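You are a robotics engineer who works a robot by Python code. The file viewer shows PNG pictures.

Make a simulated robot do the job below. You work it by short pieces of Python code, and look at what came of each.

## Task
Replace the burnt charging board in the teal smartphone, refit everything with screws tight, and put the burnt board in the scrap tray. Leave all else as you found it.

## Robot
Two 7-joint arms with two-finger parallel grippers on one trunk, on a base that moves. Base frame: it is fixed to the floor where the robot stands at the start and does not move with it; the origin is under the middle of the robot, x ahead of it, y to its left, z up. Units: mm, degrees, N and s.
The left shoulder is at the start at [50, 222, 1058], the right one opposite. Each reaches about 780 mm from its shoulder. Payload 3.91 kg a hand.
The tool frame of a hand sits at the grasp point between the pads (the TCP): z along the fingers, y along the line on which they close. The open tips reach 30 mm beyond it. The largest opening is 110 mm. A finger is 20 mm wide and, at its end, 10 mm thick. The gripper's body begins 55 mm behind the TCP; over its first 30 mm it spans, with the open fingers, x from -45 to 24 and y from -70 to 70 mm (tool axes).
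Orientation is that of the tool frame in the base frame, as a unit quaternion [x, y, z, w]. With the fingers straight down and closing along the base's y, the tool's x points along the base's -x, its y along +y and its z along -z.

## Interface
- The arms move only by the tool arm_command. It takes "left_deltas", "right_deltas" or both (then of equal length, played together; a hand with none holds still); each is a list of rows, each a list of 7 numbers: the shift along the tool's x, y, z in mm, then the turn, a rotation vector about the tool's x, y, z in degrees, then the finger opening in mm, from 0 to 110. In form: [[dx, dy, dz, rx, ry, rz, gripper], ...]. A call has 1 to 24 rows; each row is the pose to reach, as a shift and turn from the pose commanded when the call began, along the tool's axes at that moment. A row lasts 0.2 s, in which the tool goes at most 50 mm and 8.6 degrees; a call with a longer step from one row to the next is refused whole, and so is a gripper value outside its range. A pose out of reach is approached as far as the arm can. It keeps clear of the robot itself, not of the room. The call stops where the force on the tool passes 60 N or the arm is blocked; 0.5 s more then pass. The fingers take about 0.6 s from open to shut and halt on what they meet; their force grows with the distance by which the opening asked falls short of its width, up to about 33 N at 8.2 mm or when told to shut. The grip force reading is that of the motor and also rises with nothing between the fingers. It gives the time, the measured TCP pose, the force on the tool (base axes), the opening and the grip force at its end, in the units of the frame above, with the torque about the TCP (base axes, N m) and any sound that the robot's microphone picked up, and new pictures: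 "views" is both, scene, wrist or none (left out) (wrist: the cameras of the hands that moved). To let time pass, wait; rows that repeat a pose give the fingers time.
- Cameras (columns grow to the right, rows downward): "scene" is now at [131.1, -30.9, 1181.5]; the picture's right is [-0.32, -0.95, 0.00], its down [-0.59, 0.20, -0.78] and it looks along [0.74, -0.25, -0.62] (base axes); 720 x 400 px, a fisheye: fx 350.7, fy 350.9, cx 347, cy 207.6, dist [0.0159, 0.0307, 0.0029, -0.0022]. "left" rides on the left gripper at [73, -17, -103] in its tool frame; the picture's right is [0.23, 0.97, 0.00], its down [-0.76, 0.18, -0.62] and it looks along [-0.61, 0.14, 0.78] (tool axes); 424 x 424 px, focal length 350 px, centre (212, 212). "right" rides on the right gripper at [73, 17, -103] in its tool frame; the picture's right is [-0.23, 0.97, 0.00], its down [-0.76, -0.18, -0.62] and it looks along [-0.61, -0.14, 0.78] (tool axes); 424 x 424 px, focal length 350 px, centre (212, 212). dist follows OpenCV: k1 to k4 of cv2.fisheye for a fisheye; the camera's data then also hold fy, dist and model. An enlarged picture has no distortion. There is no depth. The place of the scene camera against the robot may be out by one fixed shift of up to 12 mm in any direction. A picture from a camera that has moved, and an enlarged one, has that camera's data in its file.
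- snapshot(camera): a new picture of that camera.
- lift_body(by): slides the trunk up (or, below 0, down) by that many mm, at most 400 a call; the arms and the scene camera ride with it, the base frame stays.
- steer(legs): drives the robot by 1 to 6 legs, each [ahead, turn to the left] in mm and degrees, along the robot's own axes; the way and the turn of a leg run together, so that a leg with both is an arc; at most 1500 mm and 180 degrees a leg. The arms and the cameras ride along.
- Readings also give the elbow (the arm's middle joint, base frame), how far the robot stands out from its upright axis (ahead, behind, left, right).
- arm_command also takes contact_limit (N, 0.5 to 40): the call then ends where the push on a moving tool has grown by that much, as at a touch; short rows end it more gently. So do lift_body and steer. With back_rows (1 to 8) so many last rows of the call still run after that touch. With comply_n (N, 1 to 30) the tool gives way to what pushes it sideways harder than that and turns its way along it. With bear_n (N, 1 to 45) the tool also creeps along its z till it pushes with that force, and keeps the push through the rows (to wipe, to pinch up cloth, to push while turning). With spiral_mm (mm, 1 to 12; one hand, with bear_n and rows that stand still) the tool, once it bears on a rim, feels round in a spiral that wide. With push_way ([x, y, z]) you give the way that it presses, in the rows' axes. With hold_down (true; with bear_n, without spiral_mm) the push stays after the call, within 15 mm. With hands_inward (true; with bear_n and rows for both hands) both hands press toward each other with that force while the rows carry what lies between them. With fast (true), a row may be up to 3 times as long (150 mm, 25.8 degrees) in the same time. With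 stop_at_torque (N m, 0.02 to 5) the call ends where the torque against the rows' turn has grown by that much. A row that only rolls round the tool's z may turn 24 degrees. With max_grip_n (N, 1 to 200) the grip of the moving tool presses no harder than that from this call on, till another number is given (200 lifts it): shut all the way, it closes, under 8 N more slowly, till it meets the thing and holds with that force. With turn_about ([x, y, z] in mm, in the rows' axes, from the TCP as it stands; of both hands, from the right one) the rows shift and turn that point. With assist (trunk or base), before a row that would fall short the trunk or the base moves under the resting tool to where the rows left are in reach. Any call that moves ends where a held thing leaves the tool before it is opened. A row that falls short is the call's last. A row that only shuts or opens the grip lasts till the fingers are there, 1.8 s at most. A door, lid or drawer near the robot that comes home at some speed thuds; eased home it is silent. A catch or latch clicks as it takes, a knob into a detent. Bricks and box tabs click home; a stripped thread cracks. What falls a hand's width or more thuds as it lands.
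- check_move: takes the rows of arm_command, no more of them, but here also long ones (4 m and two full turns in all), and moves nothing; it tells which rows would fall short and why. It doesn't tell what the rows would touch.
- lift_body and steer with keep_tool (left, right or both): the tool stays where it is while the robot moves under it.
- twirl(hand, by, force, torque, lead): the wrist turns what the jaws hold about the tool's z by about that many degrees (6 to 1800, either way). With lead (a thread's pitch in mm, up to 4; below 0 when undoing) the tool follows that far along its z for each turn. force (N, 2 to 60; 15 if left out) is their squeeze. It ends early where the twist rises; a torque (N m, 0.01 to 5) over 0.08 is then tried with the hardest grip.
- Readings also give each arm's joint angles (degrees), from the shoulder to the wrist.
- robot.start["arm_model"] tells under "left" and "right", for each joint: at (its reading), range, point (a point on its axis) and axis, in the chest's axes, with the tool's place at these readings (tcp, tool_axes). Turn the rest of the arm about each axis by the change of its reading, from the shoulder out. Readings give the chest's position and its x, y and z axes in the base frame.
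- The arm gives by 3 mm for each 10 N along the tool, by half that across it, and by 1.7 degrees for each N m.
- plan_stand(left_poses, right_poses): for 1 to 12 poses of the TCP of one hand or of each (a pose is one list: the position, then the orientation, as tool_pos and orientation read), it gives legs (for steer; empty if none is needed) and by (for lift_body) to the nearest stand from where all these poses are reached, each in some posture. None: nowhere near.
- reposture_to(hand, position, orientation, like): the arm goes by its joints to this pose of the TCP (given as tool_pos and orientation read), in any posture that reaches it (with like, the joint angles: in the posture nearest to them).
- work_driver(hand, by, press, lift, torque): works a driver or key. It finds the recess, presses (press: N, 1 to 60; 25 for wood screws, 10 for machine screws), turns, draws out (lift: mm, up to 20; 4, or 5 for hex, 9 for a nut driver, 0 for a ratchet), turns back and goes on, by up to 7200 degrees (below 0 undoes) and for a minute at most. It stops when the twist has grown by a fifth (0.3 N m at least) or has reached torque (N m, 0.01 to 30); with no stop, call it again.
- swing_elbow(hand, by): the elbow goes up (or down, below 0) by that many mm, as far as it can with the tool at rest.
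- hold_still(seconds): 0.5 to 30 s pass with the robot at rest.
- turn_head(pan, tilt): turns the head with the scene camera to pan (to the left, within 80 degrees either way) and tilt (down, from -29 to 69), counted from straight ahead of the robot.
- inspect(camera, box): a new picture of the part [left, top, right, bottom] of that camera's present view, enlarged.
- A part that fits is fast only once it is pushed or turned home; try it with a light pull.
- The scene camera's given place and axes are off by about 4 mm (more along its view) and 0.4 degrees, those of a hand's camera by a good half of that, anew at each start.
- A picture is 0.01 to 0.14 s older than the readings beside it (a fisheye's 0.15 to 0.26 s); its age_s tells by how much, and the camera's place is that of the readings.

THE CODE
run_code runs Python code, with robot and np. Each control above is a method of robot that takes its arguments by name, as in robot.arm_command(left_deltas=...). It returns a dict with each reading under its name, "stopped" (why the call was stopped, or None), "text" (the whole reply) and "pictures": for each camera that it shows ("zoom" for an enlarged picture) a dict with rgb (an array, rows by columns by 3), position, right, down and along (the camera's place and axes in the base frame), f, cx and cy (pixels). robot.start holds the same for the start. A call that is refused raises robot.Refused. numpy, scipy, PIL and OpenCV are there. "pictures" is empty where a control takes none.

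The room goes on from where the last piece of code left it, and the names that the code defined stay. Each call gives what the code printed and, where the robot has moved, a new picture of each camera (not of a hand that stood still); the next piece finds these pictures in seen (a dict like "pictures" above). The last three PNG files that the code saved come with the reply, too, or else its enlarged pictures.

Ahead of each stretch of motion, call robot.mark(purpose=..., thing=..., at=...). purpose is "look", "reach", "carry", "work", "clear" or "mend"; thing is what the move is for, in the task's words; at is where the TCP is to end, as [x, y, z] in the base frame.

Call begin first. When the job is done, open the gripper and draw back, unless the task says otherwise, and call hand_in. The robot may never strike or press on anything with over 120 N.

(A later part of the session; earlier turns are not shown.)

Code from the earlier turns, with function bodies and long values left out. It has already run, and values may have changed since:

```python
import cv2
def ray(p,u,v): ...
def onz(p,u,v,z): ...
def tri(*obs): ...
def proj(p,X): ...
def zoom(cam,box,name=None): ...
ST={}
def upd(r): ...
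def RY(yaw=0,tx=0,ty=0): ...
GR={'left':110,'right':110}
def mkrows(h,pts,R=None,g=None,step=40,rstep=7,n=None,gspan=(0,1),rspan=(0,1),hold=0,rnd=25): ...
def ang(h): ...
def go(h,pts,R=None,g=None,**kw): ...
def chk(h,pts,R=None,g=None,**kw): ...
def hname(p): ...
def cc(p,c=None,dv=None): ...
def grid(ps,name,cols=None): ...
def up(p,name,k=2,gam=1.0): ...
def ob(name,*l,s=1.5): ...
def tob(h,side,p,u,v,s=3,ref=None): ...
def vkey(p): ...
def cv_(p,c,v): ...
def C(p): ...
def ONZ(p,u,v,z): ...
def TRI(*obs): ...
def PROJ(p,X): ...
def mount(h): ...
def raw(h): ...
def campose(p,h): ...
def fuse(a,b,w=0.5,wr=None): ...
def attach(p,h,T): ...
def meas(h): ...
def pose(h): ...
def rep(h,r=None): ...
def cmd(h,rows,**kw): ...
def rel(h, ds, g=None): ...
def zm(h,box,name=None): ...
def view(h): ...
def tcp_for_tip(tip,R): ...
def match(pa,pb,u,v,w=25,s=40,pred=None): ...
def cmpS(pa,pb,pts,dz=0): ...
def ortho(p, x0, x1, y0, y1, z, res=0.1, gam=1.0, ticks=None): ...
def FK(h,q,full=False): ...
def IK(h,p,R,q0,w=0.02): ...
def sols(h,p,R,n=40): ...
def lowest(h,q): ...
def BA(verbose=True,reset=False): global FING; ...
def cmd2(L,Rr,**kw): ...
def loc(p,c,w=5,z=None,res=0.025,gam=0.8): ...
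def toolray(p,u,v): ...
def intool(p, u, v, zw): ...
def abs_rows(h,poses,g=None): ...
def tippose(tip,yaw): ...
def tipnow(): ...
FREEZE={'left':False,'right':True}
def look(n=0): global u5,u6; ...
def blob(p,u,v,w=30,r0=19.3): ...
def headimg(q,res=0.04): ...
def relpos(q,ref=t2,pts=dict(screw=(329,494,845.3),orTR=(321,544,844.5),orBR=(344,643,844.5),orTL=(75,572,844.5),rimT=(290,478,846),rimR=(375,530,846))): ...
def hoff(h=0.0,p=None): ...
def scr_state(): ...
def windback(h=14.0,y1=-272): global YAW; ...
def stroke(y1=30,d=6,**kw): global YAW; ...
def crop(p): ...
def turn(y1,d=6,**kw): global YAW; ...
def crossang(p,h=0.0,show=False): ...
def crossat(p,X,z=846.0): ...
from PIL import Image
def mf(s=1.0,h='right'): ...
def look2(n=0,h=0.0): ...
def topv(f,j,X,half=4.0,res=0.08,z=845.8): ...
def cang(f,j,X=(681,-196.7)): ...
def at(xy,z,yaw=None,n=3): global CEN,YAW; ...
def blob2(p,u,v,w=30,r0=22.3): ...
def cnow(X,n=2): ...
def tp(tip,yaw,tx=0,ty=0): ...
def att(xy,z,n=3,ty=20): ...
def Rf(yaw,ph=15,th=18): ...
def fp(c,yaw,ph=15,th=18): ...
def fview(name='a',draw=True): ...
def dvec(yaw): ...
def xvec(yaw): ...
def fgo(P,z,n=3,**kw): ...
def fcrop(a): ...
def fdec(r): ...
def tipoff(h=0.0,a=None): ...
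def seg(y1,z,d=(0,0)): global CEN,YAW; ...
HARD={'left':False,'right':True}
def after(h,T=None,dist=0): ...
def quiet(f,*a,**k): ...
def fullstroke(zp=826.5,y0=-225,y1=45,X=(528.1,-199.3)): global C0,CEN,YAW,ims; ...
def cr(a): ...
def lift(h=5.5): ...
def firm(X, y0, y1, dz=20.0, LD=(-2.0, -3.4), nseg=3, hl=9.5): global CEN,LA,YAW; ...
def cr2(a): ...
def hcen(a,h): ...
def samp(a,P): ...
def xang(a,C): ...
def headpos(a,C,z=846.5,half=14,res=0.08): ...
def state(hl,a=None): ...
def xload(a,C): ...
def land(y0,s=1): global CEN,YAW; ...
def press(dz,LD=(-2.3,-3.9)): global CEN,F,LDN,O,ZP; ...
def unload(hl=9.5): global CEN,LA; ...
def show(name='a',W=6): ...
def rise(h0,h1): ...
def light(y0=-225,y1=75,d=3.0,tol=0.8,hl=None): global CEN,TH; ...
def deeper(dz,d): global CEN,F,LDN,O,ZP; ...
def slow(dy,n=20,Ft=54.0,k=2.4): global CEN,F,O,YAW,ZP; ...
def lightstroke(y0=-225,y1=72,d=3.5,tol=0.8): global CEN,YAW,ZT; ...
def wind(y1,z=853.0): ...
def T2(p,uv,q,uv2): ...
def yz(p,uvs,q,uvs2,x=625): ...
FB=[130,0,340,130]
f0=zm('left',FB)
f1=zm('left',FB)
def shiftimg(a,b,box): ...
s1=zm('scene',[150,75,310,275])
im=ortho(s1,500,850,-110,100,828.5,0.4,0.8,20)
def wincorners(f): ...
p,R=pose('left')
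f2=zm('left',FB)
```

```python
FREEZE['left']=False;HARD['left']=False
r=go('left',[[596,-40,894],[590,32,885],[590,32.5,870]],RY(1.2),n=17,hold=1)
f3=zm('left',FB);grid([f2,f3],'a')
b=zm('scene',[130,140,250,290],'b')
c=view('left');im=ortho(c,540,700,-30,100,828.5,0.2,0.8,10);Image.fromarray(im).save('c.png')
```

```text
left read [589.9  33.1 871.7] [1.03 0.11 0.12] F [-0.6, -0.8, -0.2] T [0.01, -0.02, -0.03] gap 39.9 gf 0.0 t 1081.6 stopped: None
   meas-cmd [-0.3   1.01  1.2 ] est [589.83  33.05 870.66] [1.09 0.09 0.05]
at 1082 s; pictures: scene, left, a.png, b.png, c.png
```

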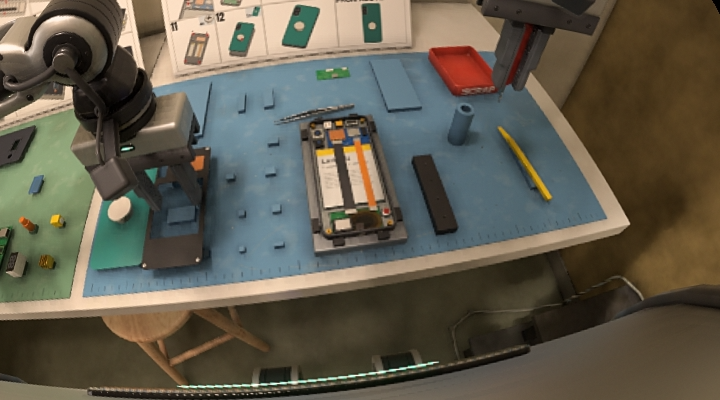

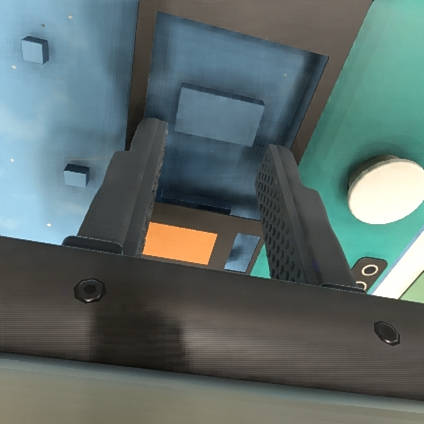

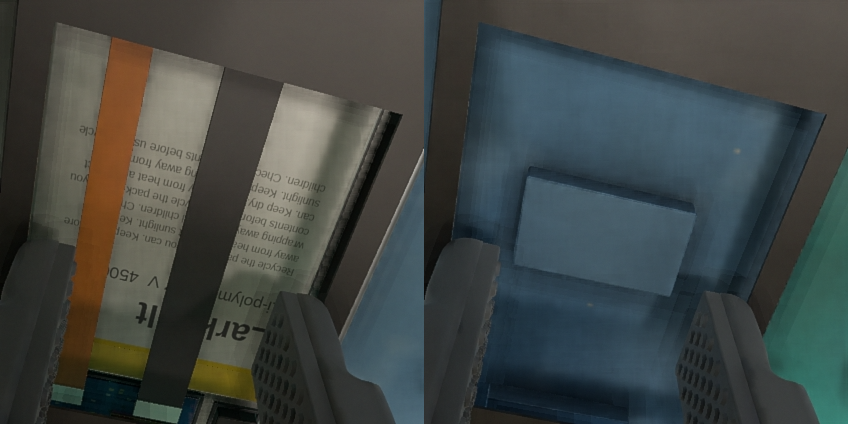

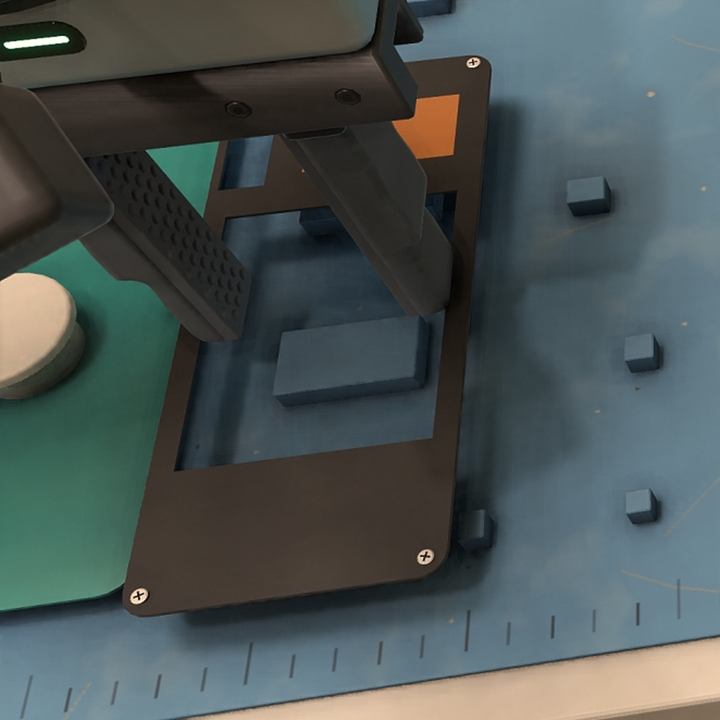

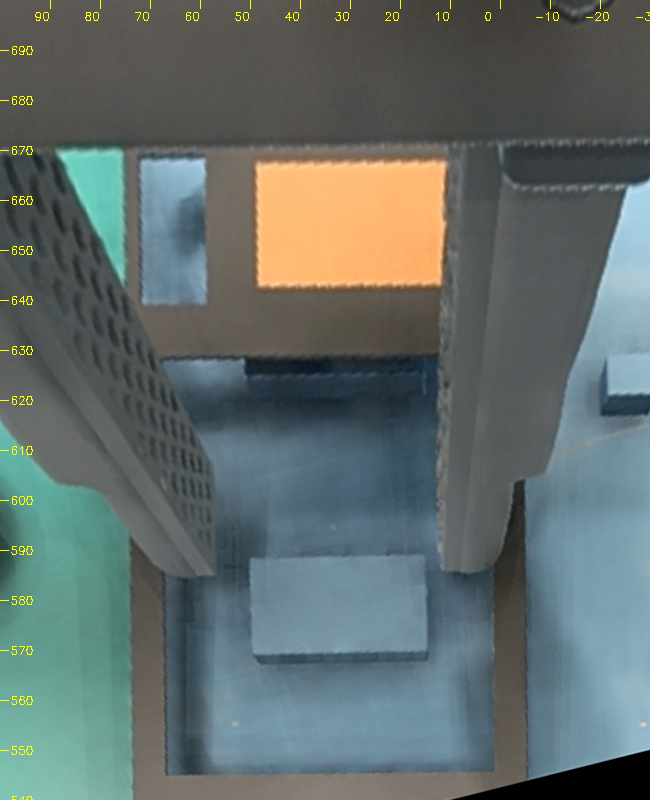

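```python
FREEZE['left']=True;HARD['left']=True
p,R=pose('left')
rows=abs_rows('left',[(np.array([589.8,32.2,z]),R) for z in (867,863,861,860,859.3,858.6,858,857.4,856.8,856.2,855.6)])
r=cmd('left',rows,contact_limit=1.5)
f4=zm('left',FB);grid([f3,f4],'a')
b=zm('scene',[130,140,250,290],'b')
```

```text
left read [588.9  31.6 859.4] [1.03 0.11 0.12] F [0.3, -0.2, -0.6] T [0.01, -0.01, 0.01] gap 39.9 gf 0.0 t 1083.5 stopped: stopped in row 7 (left hand): the force on the tool changed by as much as was asked; the commanded pose now lies on the row's line, as far along as the tool got
   > stopped in row 7 (left hand): the force on the tool changed by as much as was asked; the commanded pose now lies on the row's line, as far along as the tool got
   est [589.81  32.16 859.97]
at 1084 s; pictures: scene, left, a.png, b.png
```

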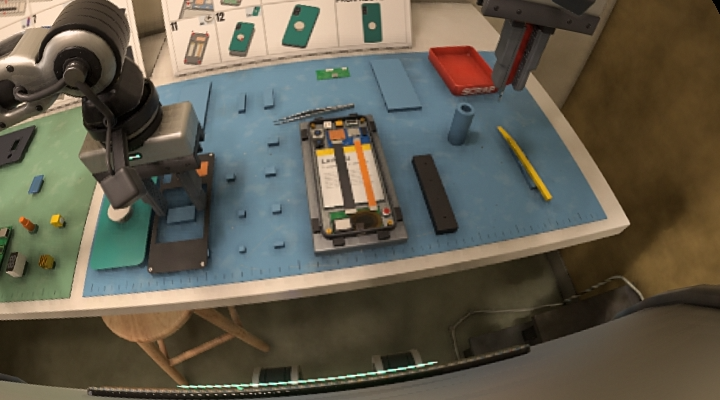

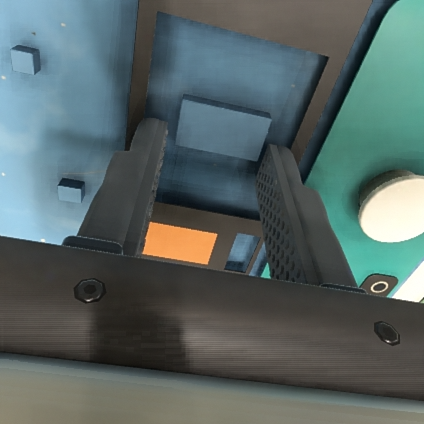

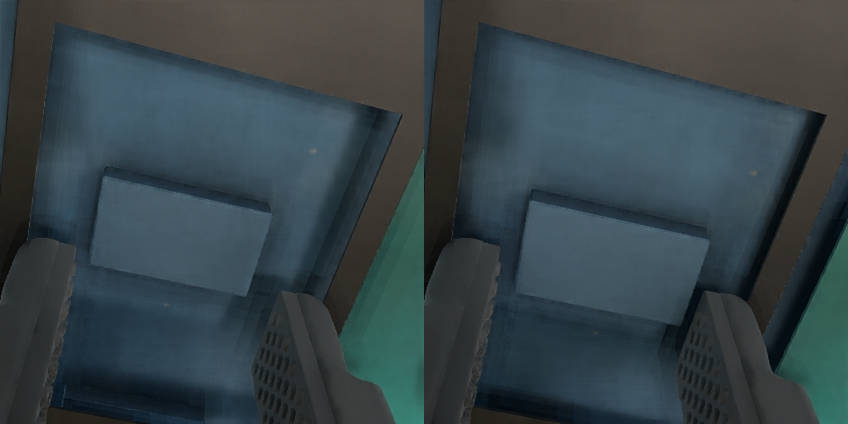

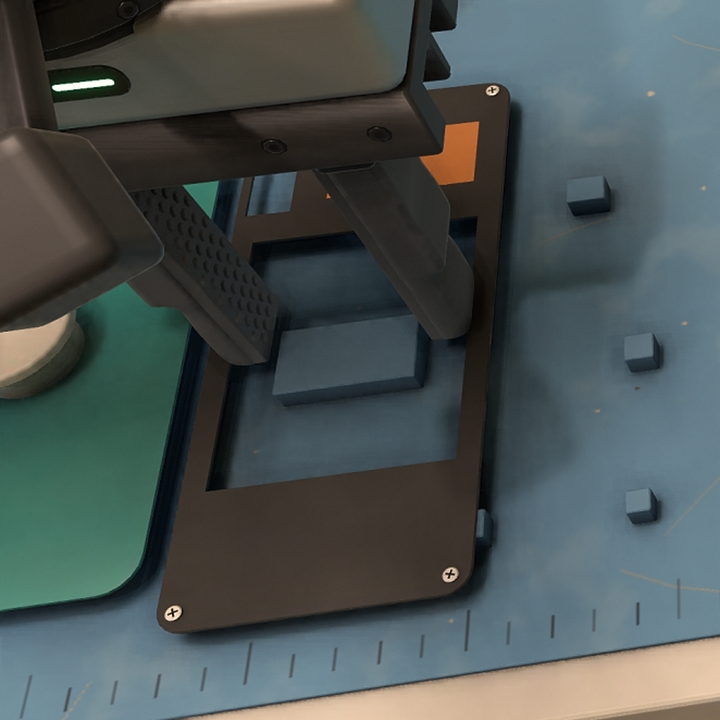

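```python
r=cmd('left',rel('left',[[0,0,-0.5],[0,0,-1.0],[0,0,-1.0],[0,0,-1.0],[0,0,-1.0],[0,0,-1.0]]))
f5=zm('left',FB);grid([f4,f5],'a')
b=zm('scene',[130,140,250,290],'b')
```

```text
left read [589.1  31.6 859.2] [1.03 0.11 0.  ] F [0.3, 1.0, 2.9] T [-0.04, -0.02, -0.04] gap 39.9 gf 0.2 t 1084.8 stopped: None
   > left_mean force: [0.12, 0.39, 2.09]
   > right_mean force: [0.15, -0.18, -0.33]
at 1085 s; pictures: scene, a.png, b.png
```

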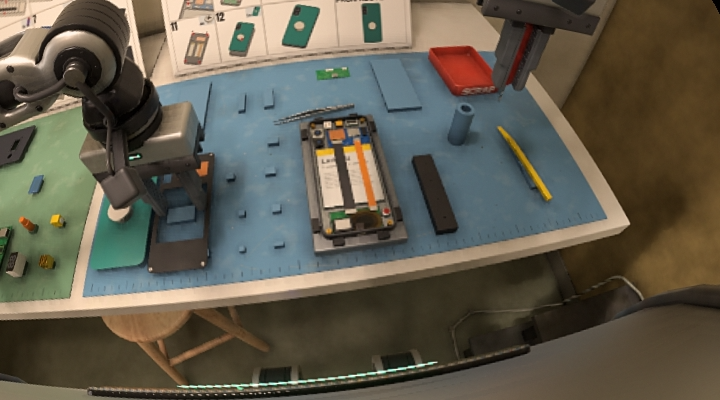

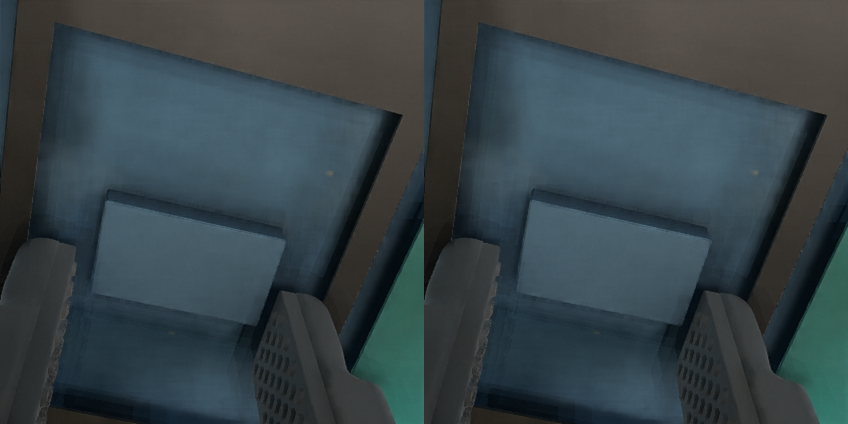

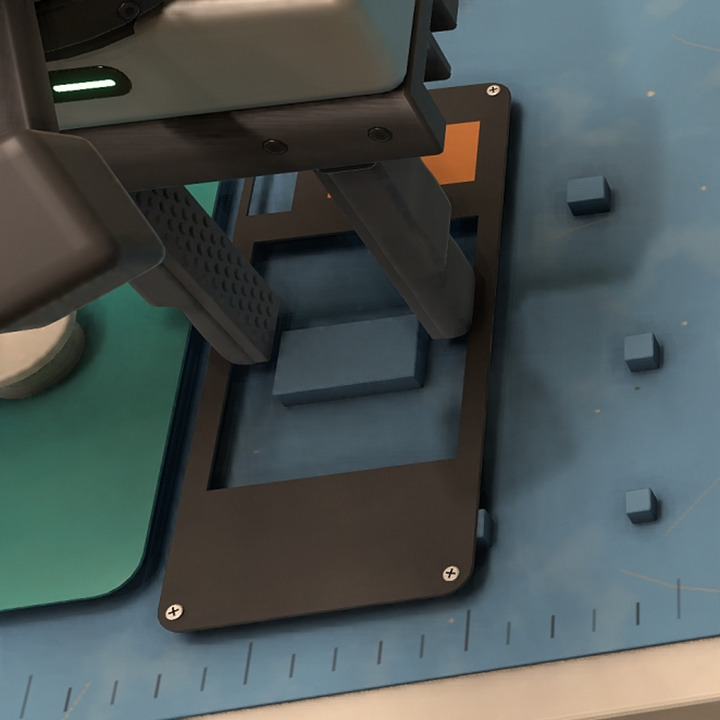

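```python
FRAME_PUT=pose('left');FPUT=f5;print(FRAME_PUT[0])
s1=zm('scene',[318,190,400,240],'a')
s2=zm('scene',[305,112,380,160],'b')
s3=zm('scene',[290,105,420,250])
im=ortho(s3,510,700,-215,-120,843,0.16,0.7,10);Image.fromarray(im).save('c.png')
```

```text
[589.81  32.16 858.97]
at 1085 s; pictures: a.png, b.png, c.png
```

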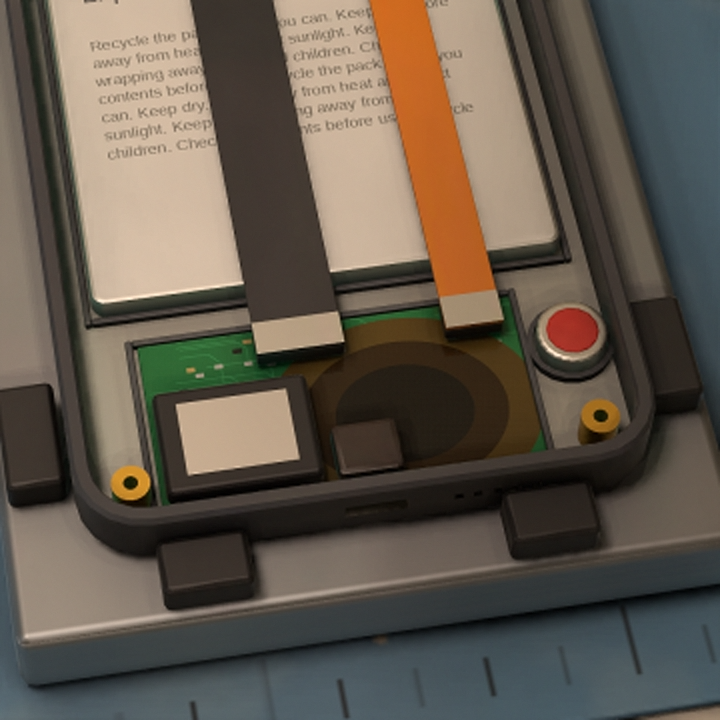

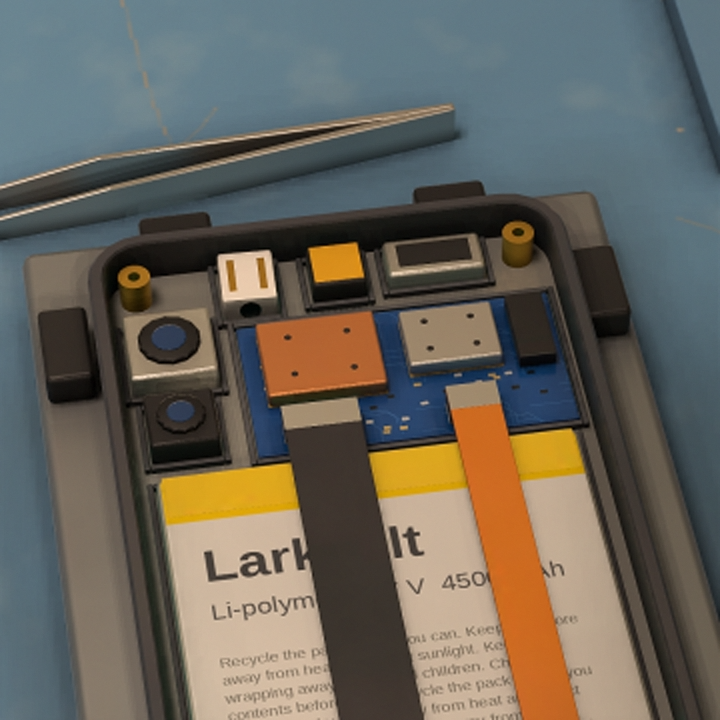

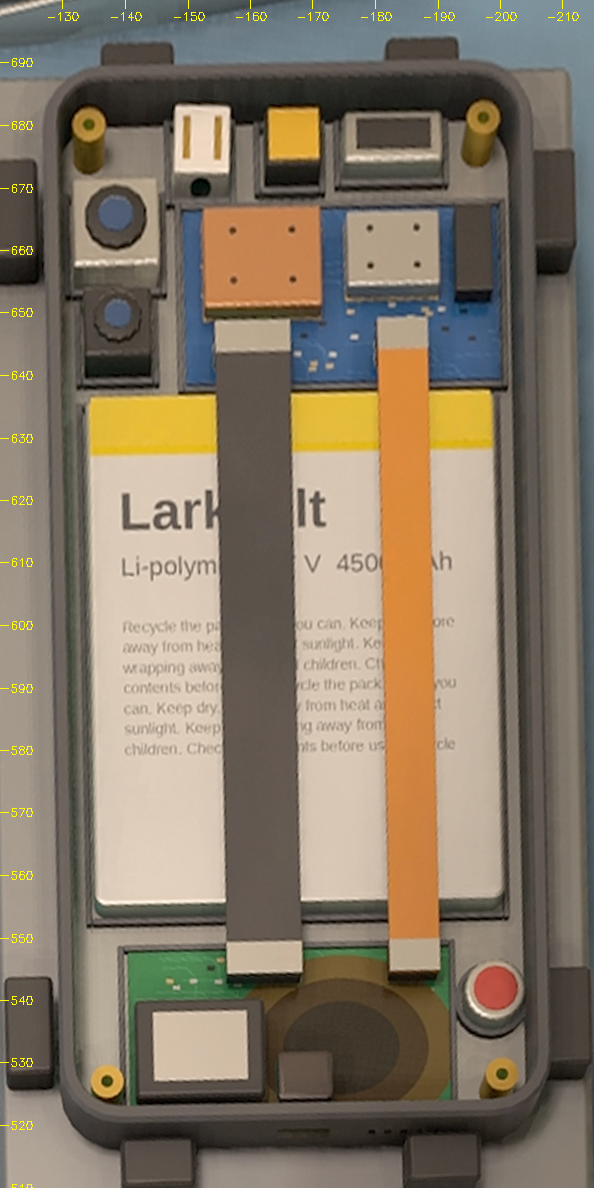

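```python
s1=zm('scene',[312,60,356,90],'a')
s2=zm('scene',[335,196,395,232],'b')
s3=zm('scene',[300,0,400,45],'c')
```

```text
at 1085 s; pictures: a.png, b.png, c.png
```

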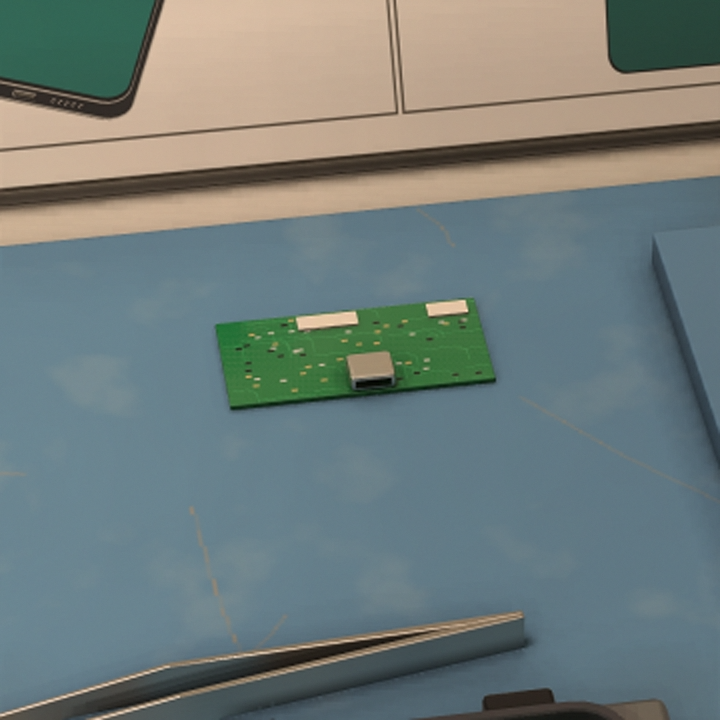

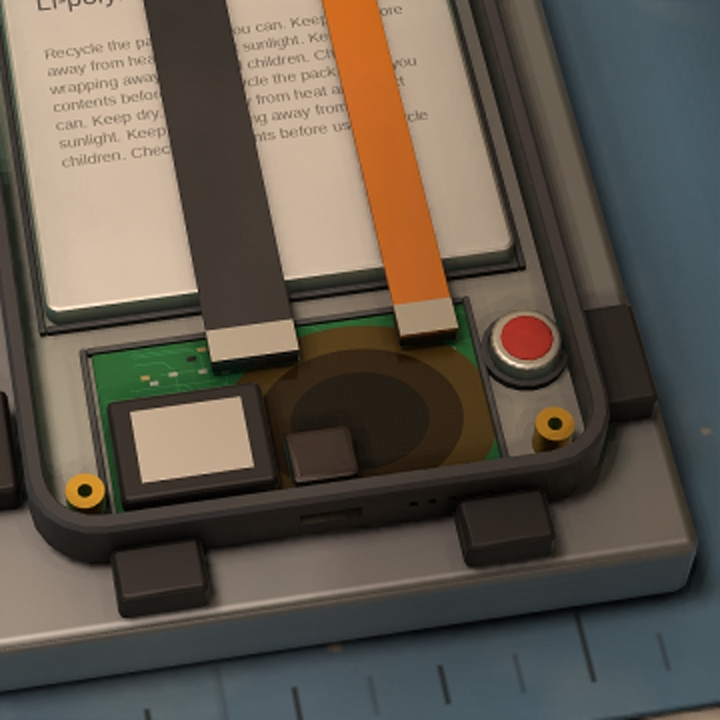

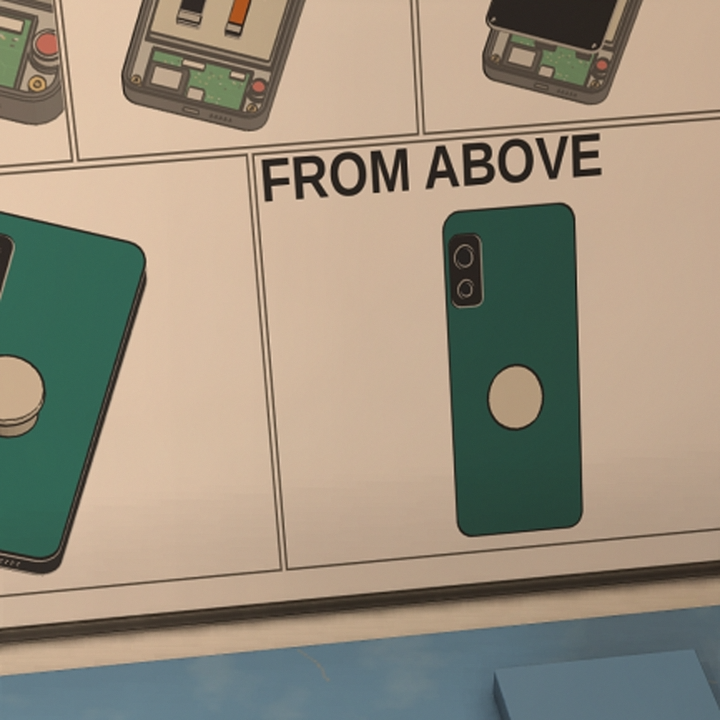

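```python
a=zm('right',[190,70,310,190],'a')
im=ortho(a,630,675,-345,-300,877.3,0.07,0.7,5);Image.fromarray(im).save('b.png')
print(pose('right')[0],tipnow())
```

```text
[ 619.62 -340.13  971.99] [ 621.56 -340.46  915.59]
at 1085 s; pictures: a.png, b.png
```

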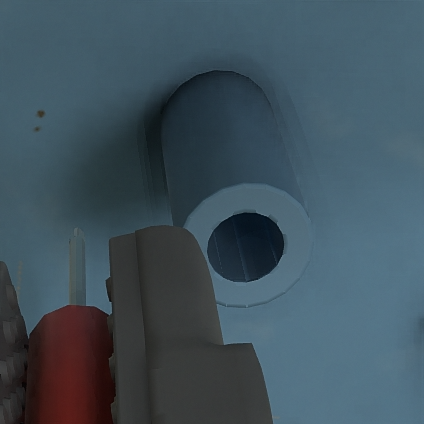

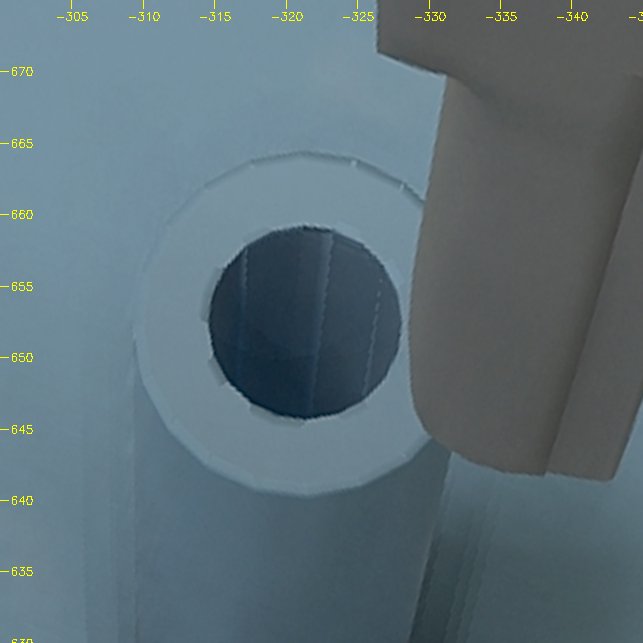

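```python
robot.mark(purpose='carry',thing='driver',at=[650,-321,910])
pl,Rl=pose('left')
L=rel('left',[[0,0,0.3],[0,0,0.4],[0,0,0.4],[0,0,0.4],[0,0,1],[0,0,4],[0,0,12],[0,0,25],[0,0,36],[0,0,41]],[38.5,37.2,37.2,37.2,37.2,37.2,37.2,37.2,37.2,37.2])
pt,Rt=tippose([652.2,-321.2,876],0)
pr,_=pose('right')
Rr=mkrows('right',[pt+[0,0,22],pt],Rt,0,n=9,rspan=(0,0.7),hold=1,rnd=12)
FREEZE['left']=False;HARD['left']=False
r=cmd2(L,Rr)
a=zm('right',[160,70,270,180],'a')
b=zm('scene',[130,140,250,290],'b')
im=ortho(a,635,670,-340,-303,877.3,0.07,0.7,5);Image.fromarray(im).save('c.png');print(tipnow())
```

```text
left read [591.1  32.8 898.6] [1.03 0.11 0.  ] F [1.0, -0.3, 0.0] T [0.0, 0.02, 0.01] gap 36.6 gf 0.1 t 1087.3 stopped: None
   meas-cmd [ 0.41  0.73 -0.38] est [590.01  32.53 899.77] [1.03 0.13 0.  ]
right read [ 650.6 -320.9  932.4] [ 0.11 -0.11 -0.  ] F [-0.2, -0.1, 0.2] T [-0.01, 0.0, 0.03] gap 11.4 gf 33.0 t 1087.3 stopped: None
   meas-cmd [ 0.18  0.57 -0.41] est [ 650.24 -321.06  932.3 ] [ 0.03 -0.03  0.02]
[ 652.23 -321.08  875.9 ]
at 1087 s; pictures: scene, right, left, a.png, b.png, c.png
```

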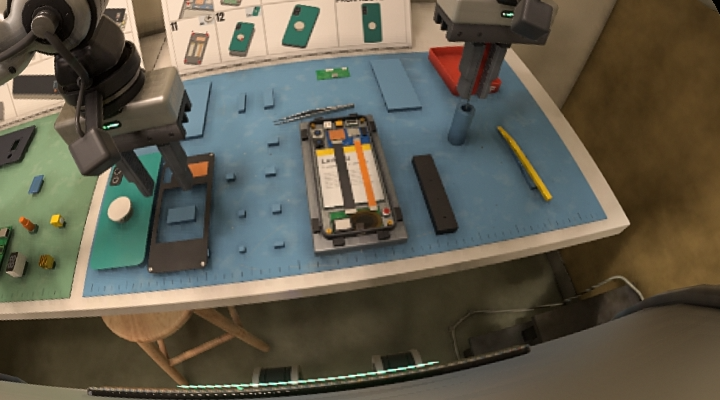

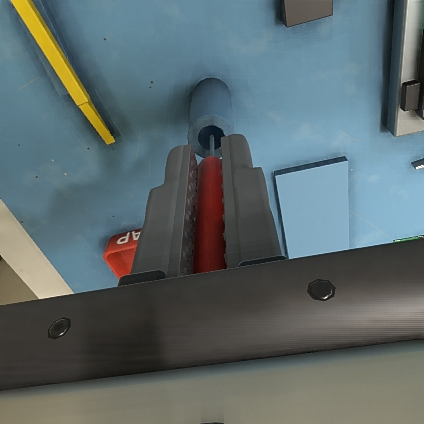

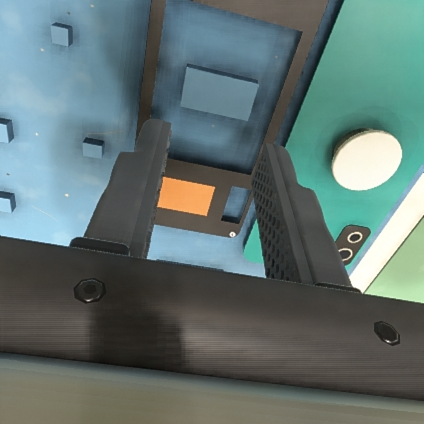

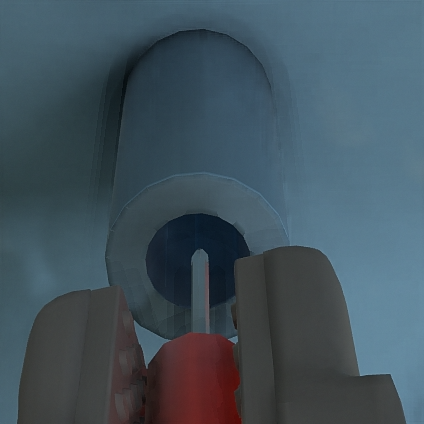

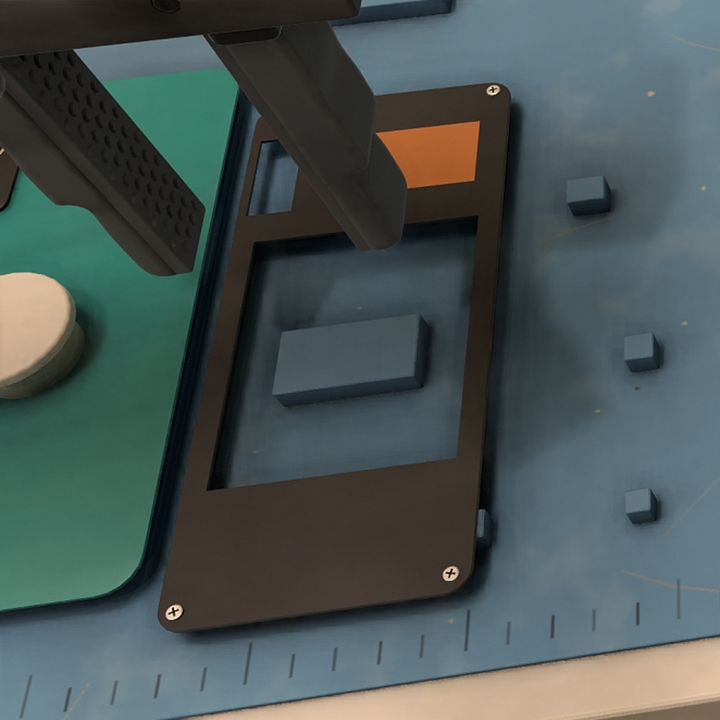

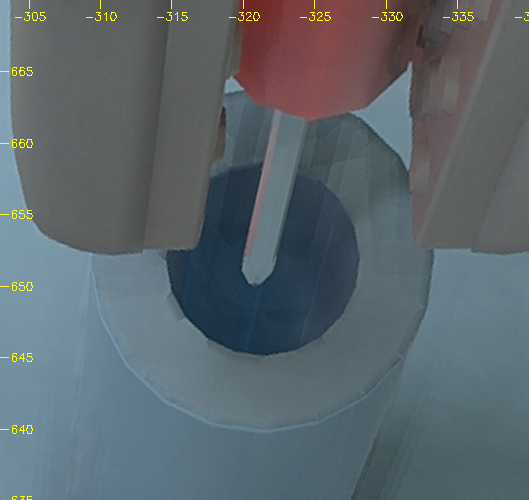

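```python
FREEZE['right']=True;HARD['right']=True
p,R=pose('right')
rows=abs_rows('right',[(np.array([650.3,-321.3,z]),RY(0)) for z in (928,922,916,912,910.5,909.5,909,909)])
r=cmd('right',rows,contact_limit=3)
a=zm('right',[160,90,270,200],'a')
b=zm('scene',[440,70,500,130],'b')
im=ortho(a,635,670,-340,-303,877.3,0.07,0.7,5);Image.fromarray(im).save('c.png');print(tipnow())
```

```text
right read [ 648.5 -320.6  909.4] [ 0.11 -0.11 -0.  ] F [0.4, -0.3, 0.0] T [0.02, 0.01, 0.04] gap 11.4 gf 32.8 t 1089.1 stopped: None
[ 652.3 -321.3  852.6]
at 1089 s; pictures: scene, right, a.png, b.png, c.png
```

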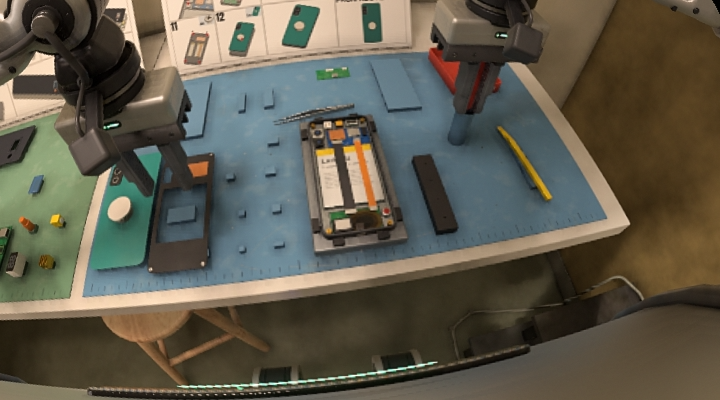

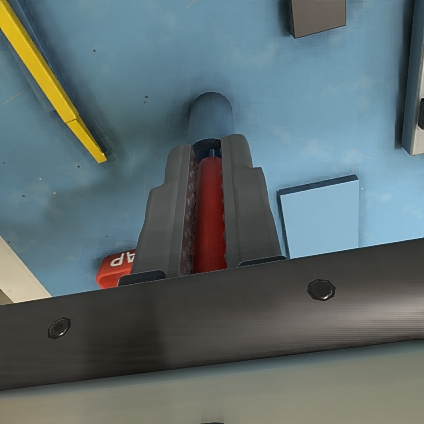

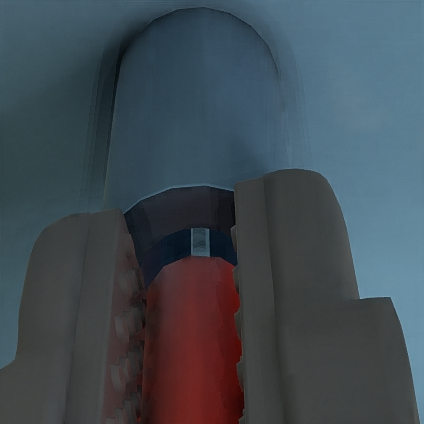

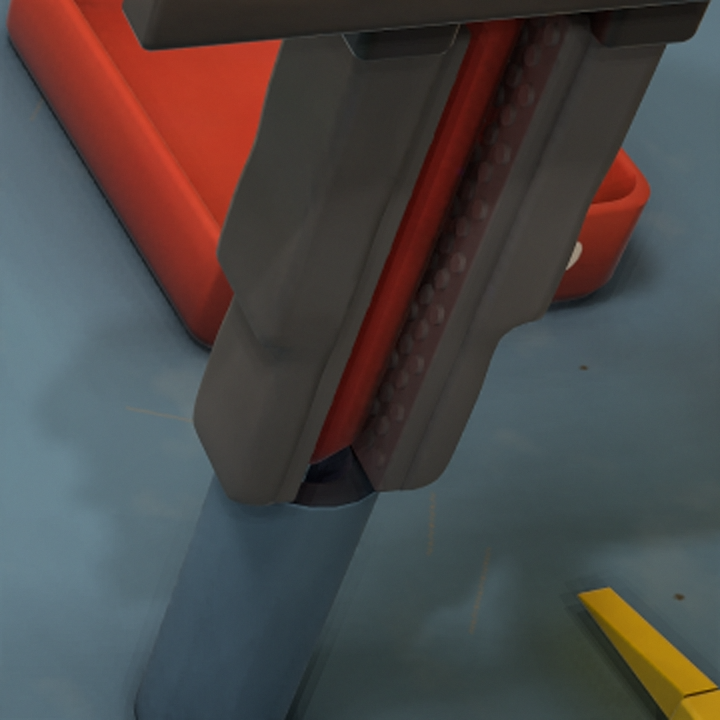

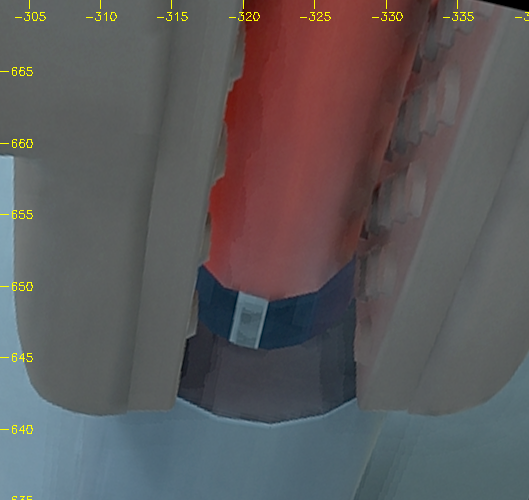

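```python
r=cmd('right',rel('right',[[0,0,-1.0]]*6,[0,0,12.8,12.8,12.8,12.8]))
print(r.get('heard'))
a=zm('right',[160,90,270,200],'a')
b=zm('scene',[440,70,500,130],'b')
```

```text
right read [ 650.1 -321.1  907.9] [ 0.11 -0.11 -0.  ] F [-0.2, 0.7, 0.9] T [0.0, 0.01, -0.01] gap 12.9 gf 0.1 t 1090.4 stopped: None
   > left_mean force: [-0.2, 0.04, -0.06]
   > right_mean force: [0.06, -0.02, -0.26]
None
at 1091 s; pictures: scene, a.png, b.png
```

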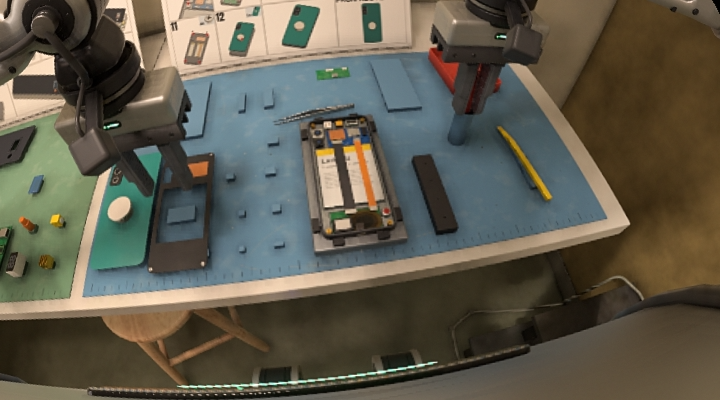

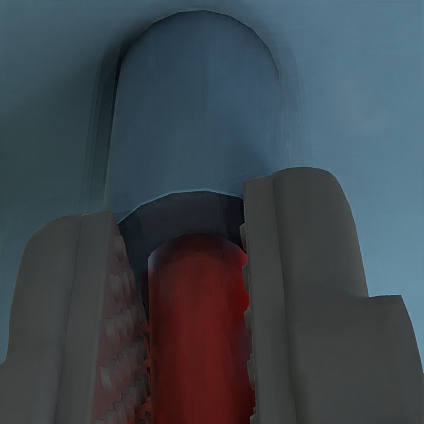

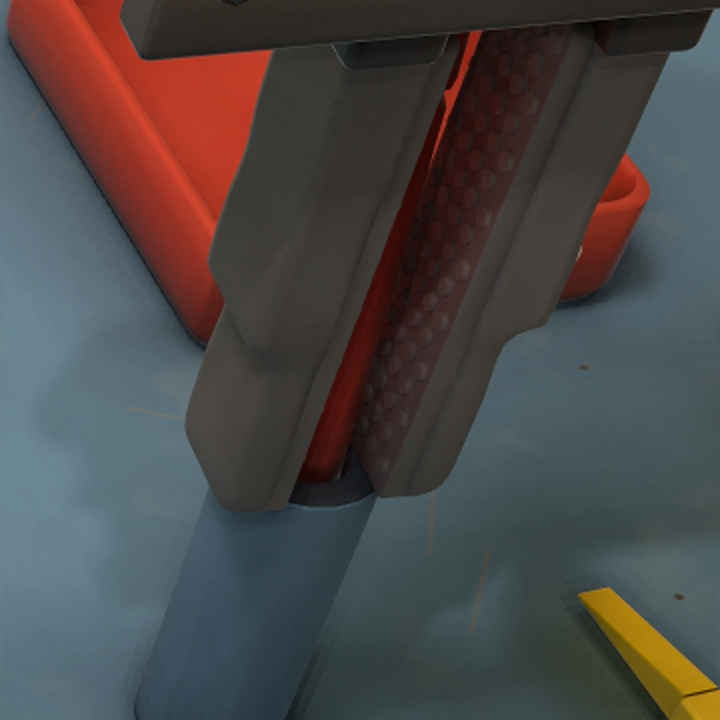

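```python
FREEZE['right']=False;HARD['right']=False
def corner(c,yaw=1.0,th=-15,sx=10):
    R=RY(yaw,0,th);return np.array(c,float)-R.apply([sx,0,30]),R
for th in (-15,-20):
  for c in ([546,-162.3,840.7],[547,-186,840.7]):
    p,R=corner(c,1.0,th);print(th,p)
    p0,R0=pose('left')
    print(robot.check_move(left_deltas=[[*map(float,R0.inv().apply(p+[0,0,30]-p0)),*map(float,(R0.inv()*R).as_rotvec(degrees=True)),18],[*map(float,R0.inv().apply(p-p0)),*map(float,(R0.inv()*R).as_rotvec(degrees=True)),18]])['text'])
chk('right',[[651,-321,975],[680,-200,950],[675,-166.4,900]],RY(1,0,42),96,n=16,rspan=(0.2,0.95),gspan=(0,0.6))
print(ST['left_joint_angles'] if 'left_joint_angles' in ST else [k for k in ST])
```

```text
-15 [ 547.89 -162.13  872.27]
every row is in reach
-15 [ 548.89 -185.83  872.27]
every row is in reach
-20 [ 545.13 -162.13  872.31]
every row is in reach
-20 [ 546.13 -185.83  872.31]
every row is in reach
every row is in reach
['stopped', 'clock', 'left_tool_pos', 'left_orientation', 'left_ft_force', 'left_torque', 'left_finger_gap', 'left_gripper_force', 'left_joint angles', 'left_elbow', 'right_tool_pos', 'right_orientation', 'right_ft_force', 'right_torque', 'right_finger_gap', 'right_gripper_force', 'right_joint angles', 'right_elbow', 'trunk travel left (down, up)', 'robot x, y, heading', 'stands out', 'chest position', 'chest axes', 'head pan, tilt', 'arm_model', "left joints allow a turn about the tool's z of", 'stopped in row 13 (left hand)', 'left_mean force', 'right_mean force', 'stopped in row 6 (left hand)', 'stopped in row 5 (left hand)', 'stopped in row 10 (left hand)', "right joints allow a turn about the tool's z of", 'heard', 'stopped in row 7 (left hand)', 'turned', 'stopped in row 11 (right hand)', 'stopped in row 8 (left hand)']
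at 1091 s; pictures: scene
```

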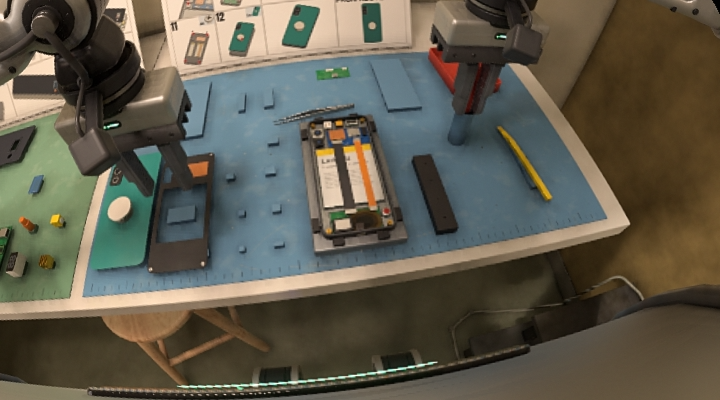

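```python
robot.mark(purpose='reach',thing='teal smartphone (hold it down) and wide cable plug',at=[634.6,-166.6,880])
PH,RH=corner([622,-166.6,846.9],1.0,42,-10);print(PH)
Rr=mkrows('right',[[650.5,-321,985],[650,-200,945],PH+[3,0,8]],RH,66,n=18,rspan=(0.22,0.92),gspan=(0.0,0.35),hold=1)
Rr[0][6]=20.;Rr[1][6]=28.;Rr[2][6]=36.;Rr[3][6]=44.;Rr[4][6]=52.
for i in range(5,len(Rr)): Rr[i][6]=max(Rr[i][6],min(66.,52.+7*(i-4)))
pl,Rl=corner([546,-162.3,840.7],1.0,-15)
L=mkrows('left',[[565,-70,915],pl+[0,0,24]],Rl,17,n=15,hold=0)
L=[[0,0,0,0,0,0,GR['left']]]*3+L+[L[-1]]
print(len(L),len(Rr))
r=cmd2(L,Rr)
a=view('left');up(a,'a',2,0.7)
b=view('right');up(b,'b',2,0.7)
```

```text
[ 634.64 -166.77  875.88]
19 19
left read [ 547.2 -163.1  895.8] [  1.17  -0.07 -15.4 ] F [-0.7, 0.2, 0.3] T [0.02, 0.0, -0.02] gap 16.8 gf 0.1 t 1095.0 stopped: None
   meas-cmd [-0.88 -0.8  -0.53] est [ 547.52 -162.46  896.04] [  1.06  -0.06 -15.19]
right read [ 635.5 -166.4  883.7] [ 1.04 -0.16 41.94] F [-0.5, -0.2, -1.1] T [-0.03, 0.0, -0.01] gap 66.2 gf 0.1 t 1095.0 stopped: None
   meas-cmd [-2.34  0.29 -0.05] est [ 636.97 -166.69  883.87] [ 0.99 -0.04 41.99]
at 1095 s; pictures: scene, right, left, a.png, b.png
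```

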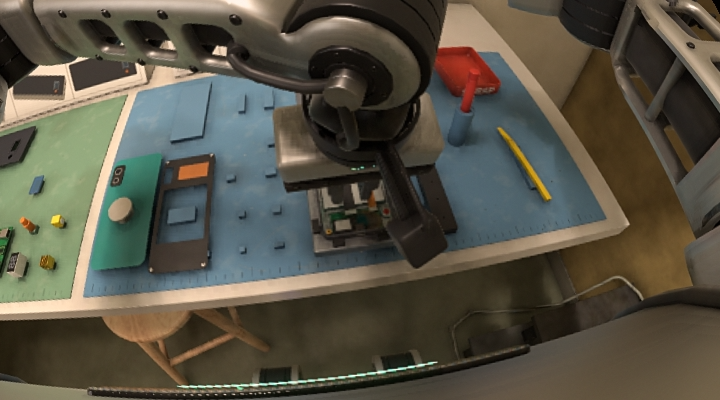

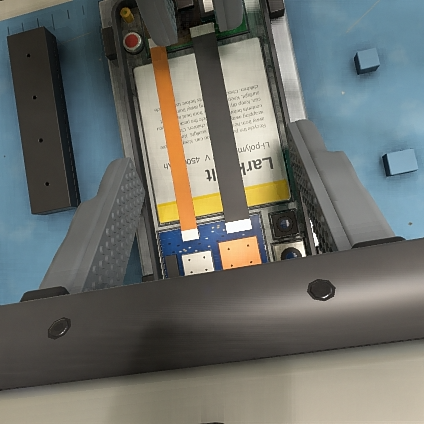

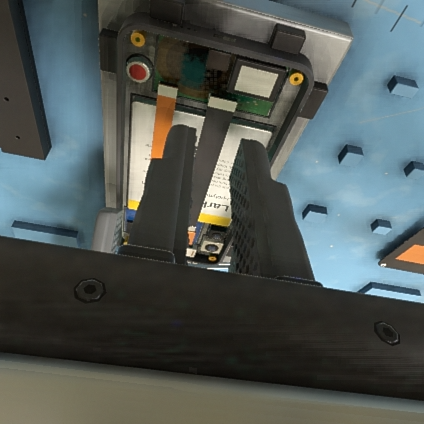

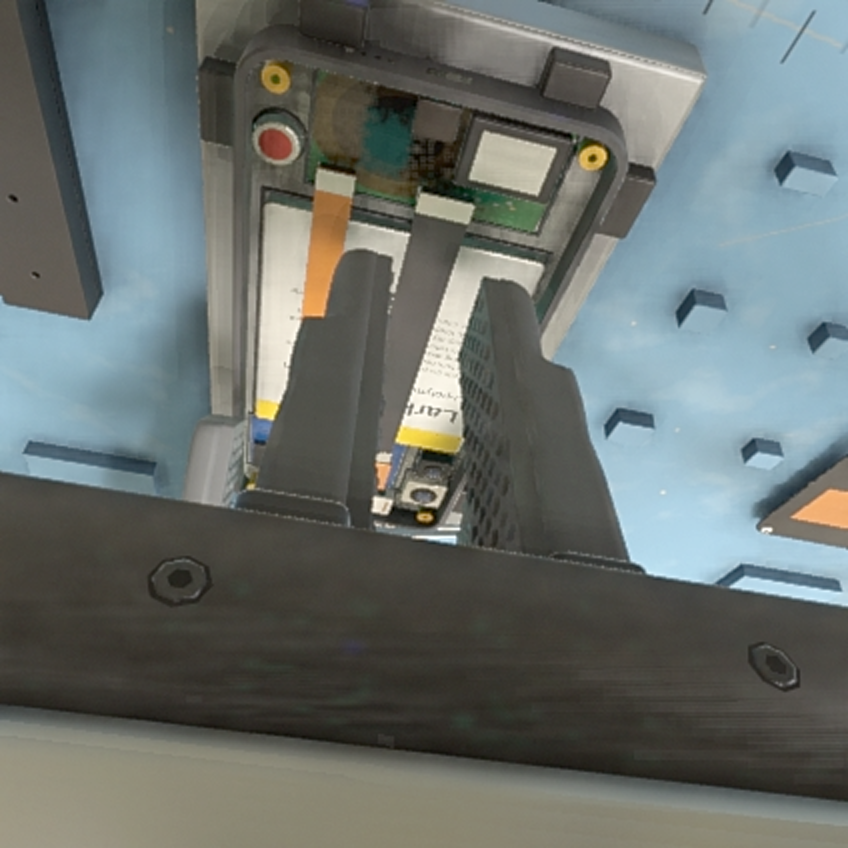

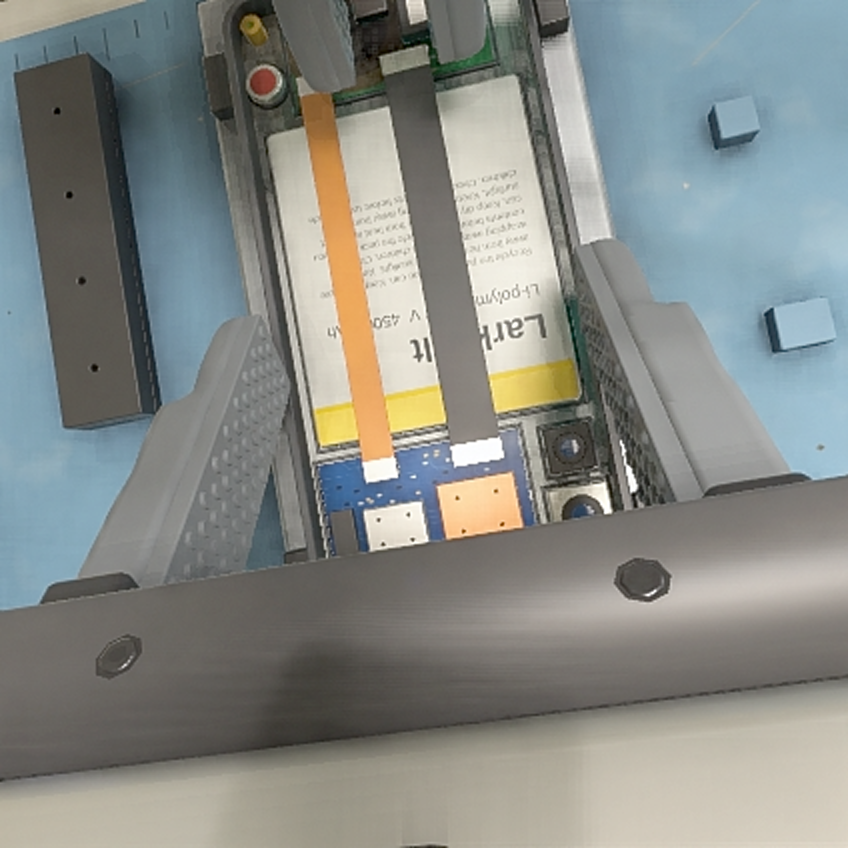

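```python
REFS={'scene_near':s2}
a=zm('left',[115,15,315,135]);REFS['left_near']=a
b=zm('right',[120,0,280,100]);REFS['right_near']=b
c=zm('right',[150,195,310,275]);REFS['right_far']=c
Image.fromarray(np.hstack([ortho(a,515,565,-210,-125,843.4,0.1,0.6,5)])).save('a.png')
Image.fromarray(np.vstack([ortho(c,630,670,-210,-125,843.4,0.1,0.7,5),ortho(b,530,570,-210,-125,843.4,0.1,0.6,5)])).save('b.png')
d=zm('left',[150,65,260,135]);up(d,'c',2,0.6);REFS['left_plugs']=d
```

```text
at 1095 s; pictures: a.png, b.png, c.png
```

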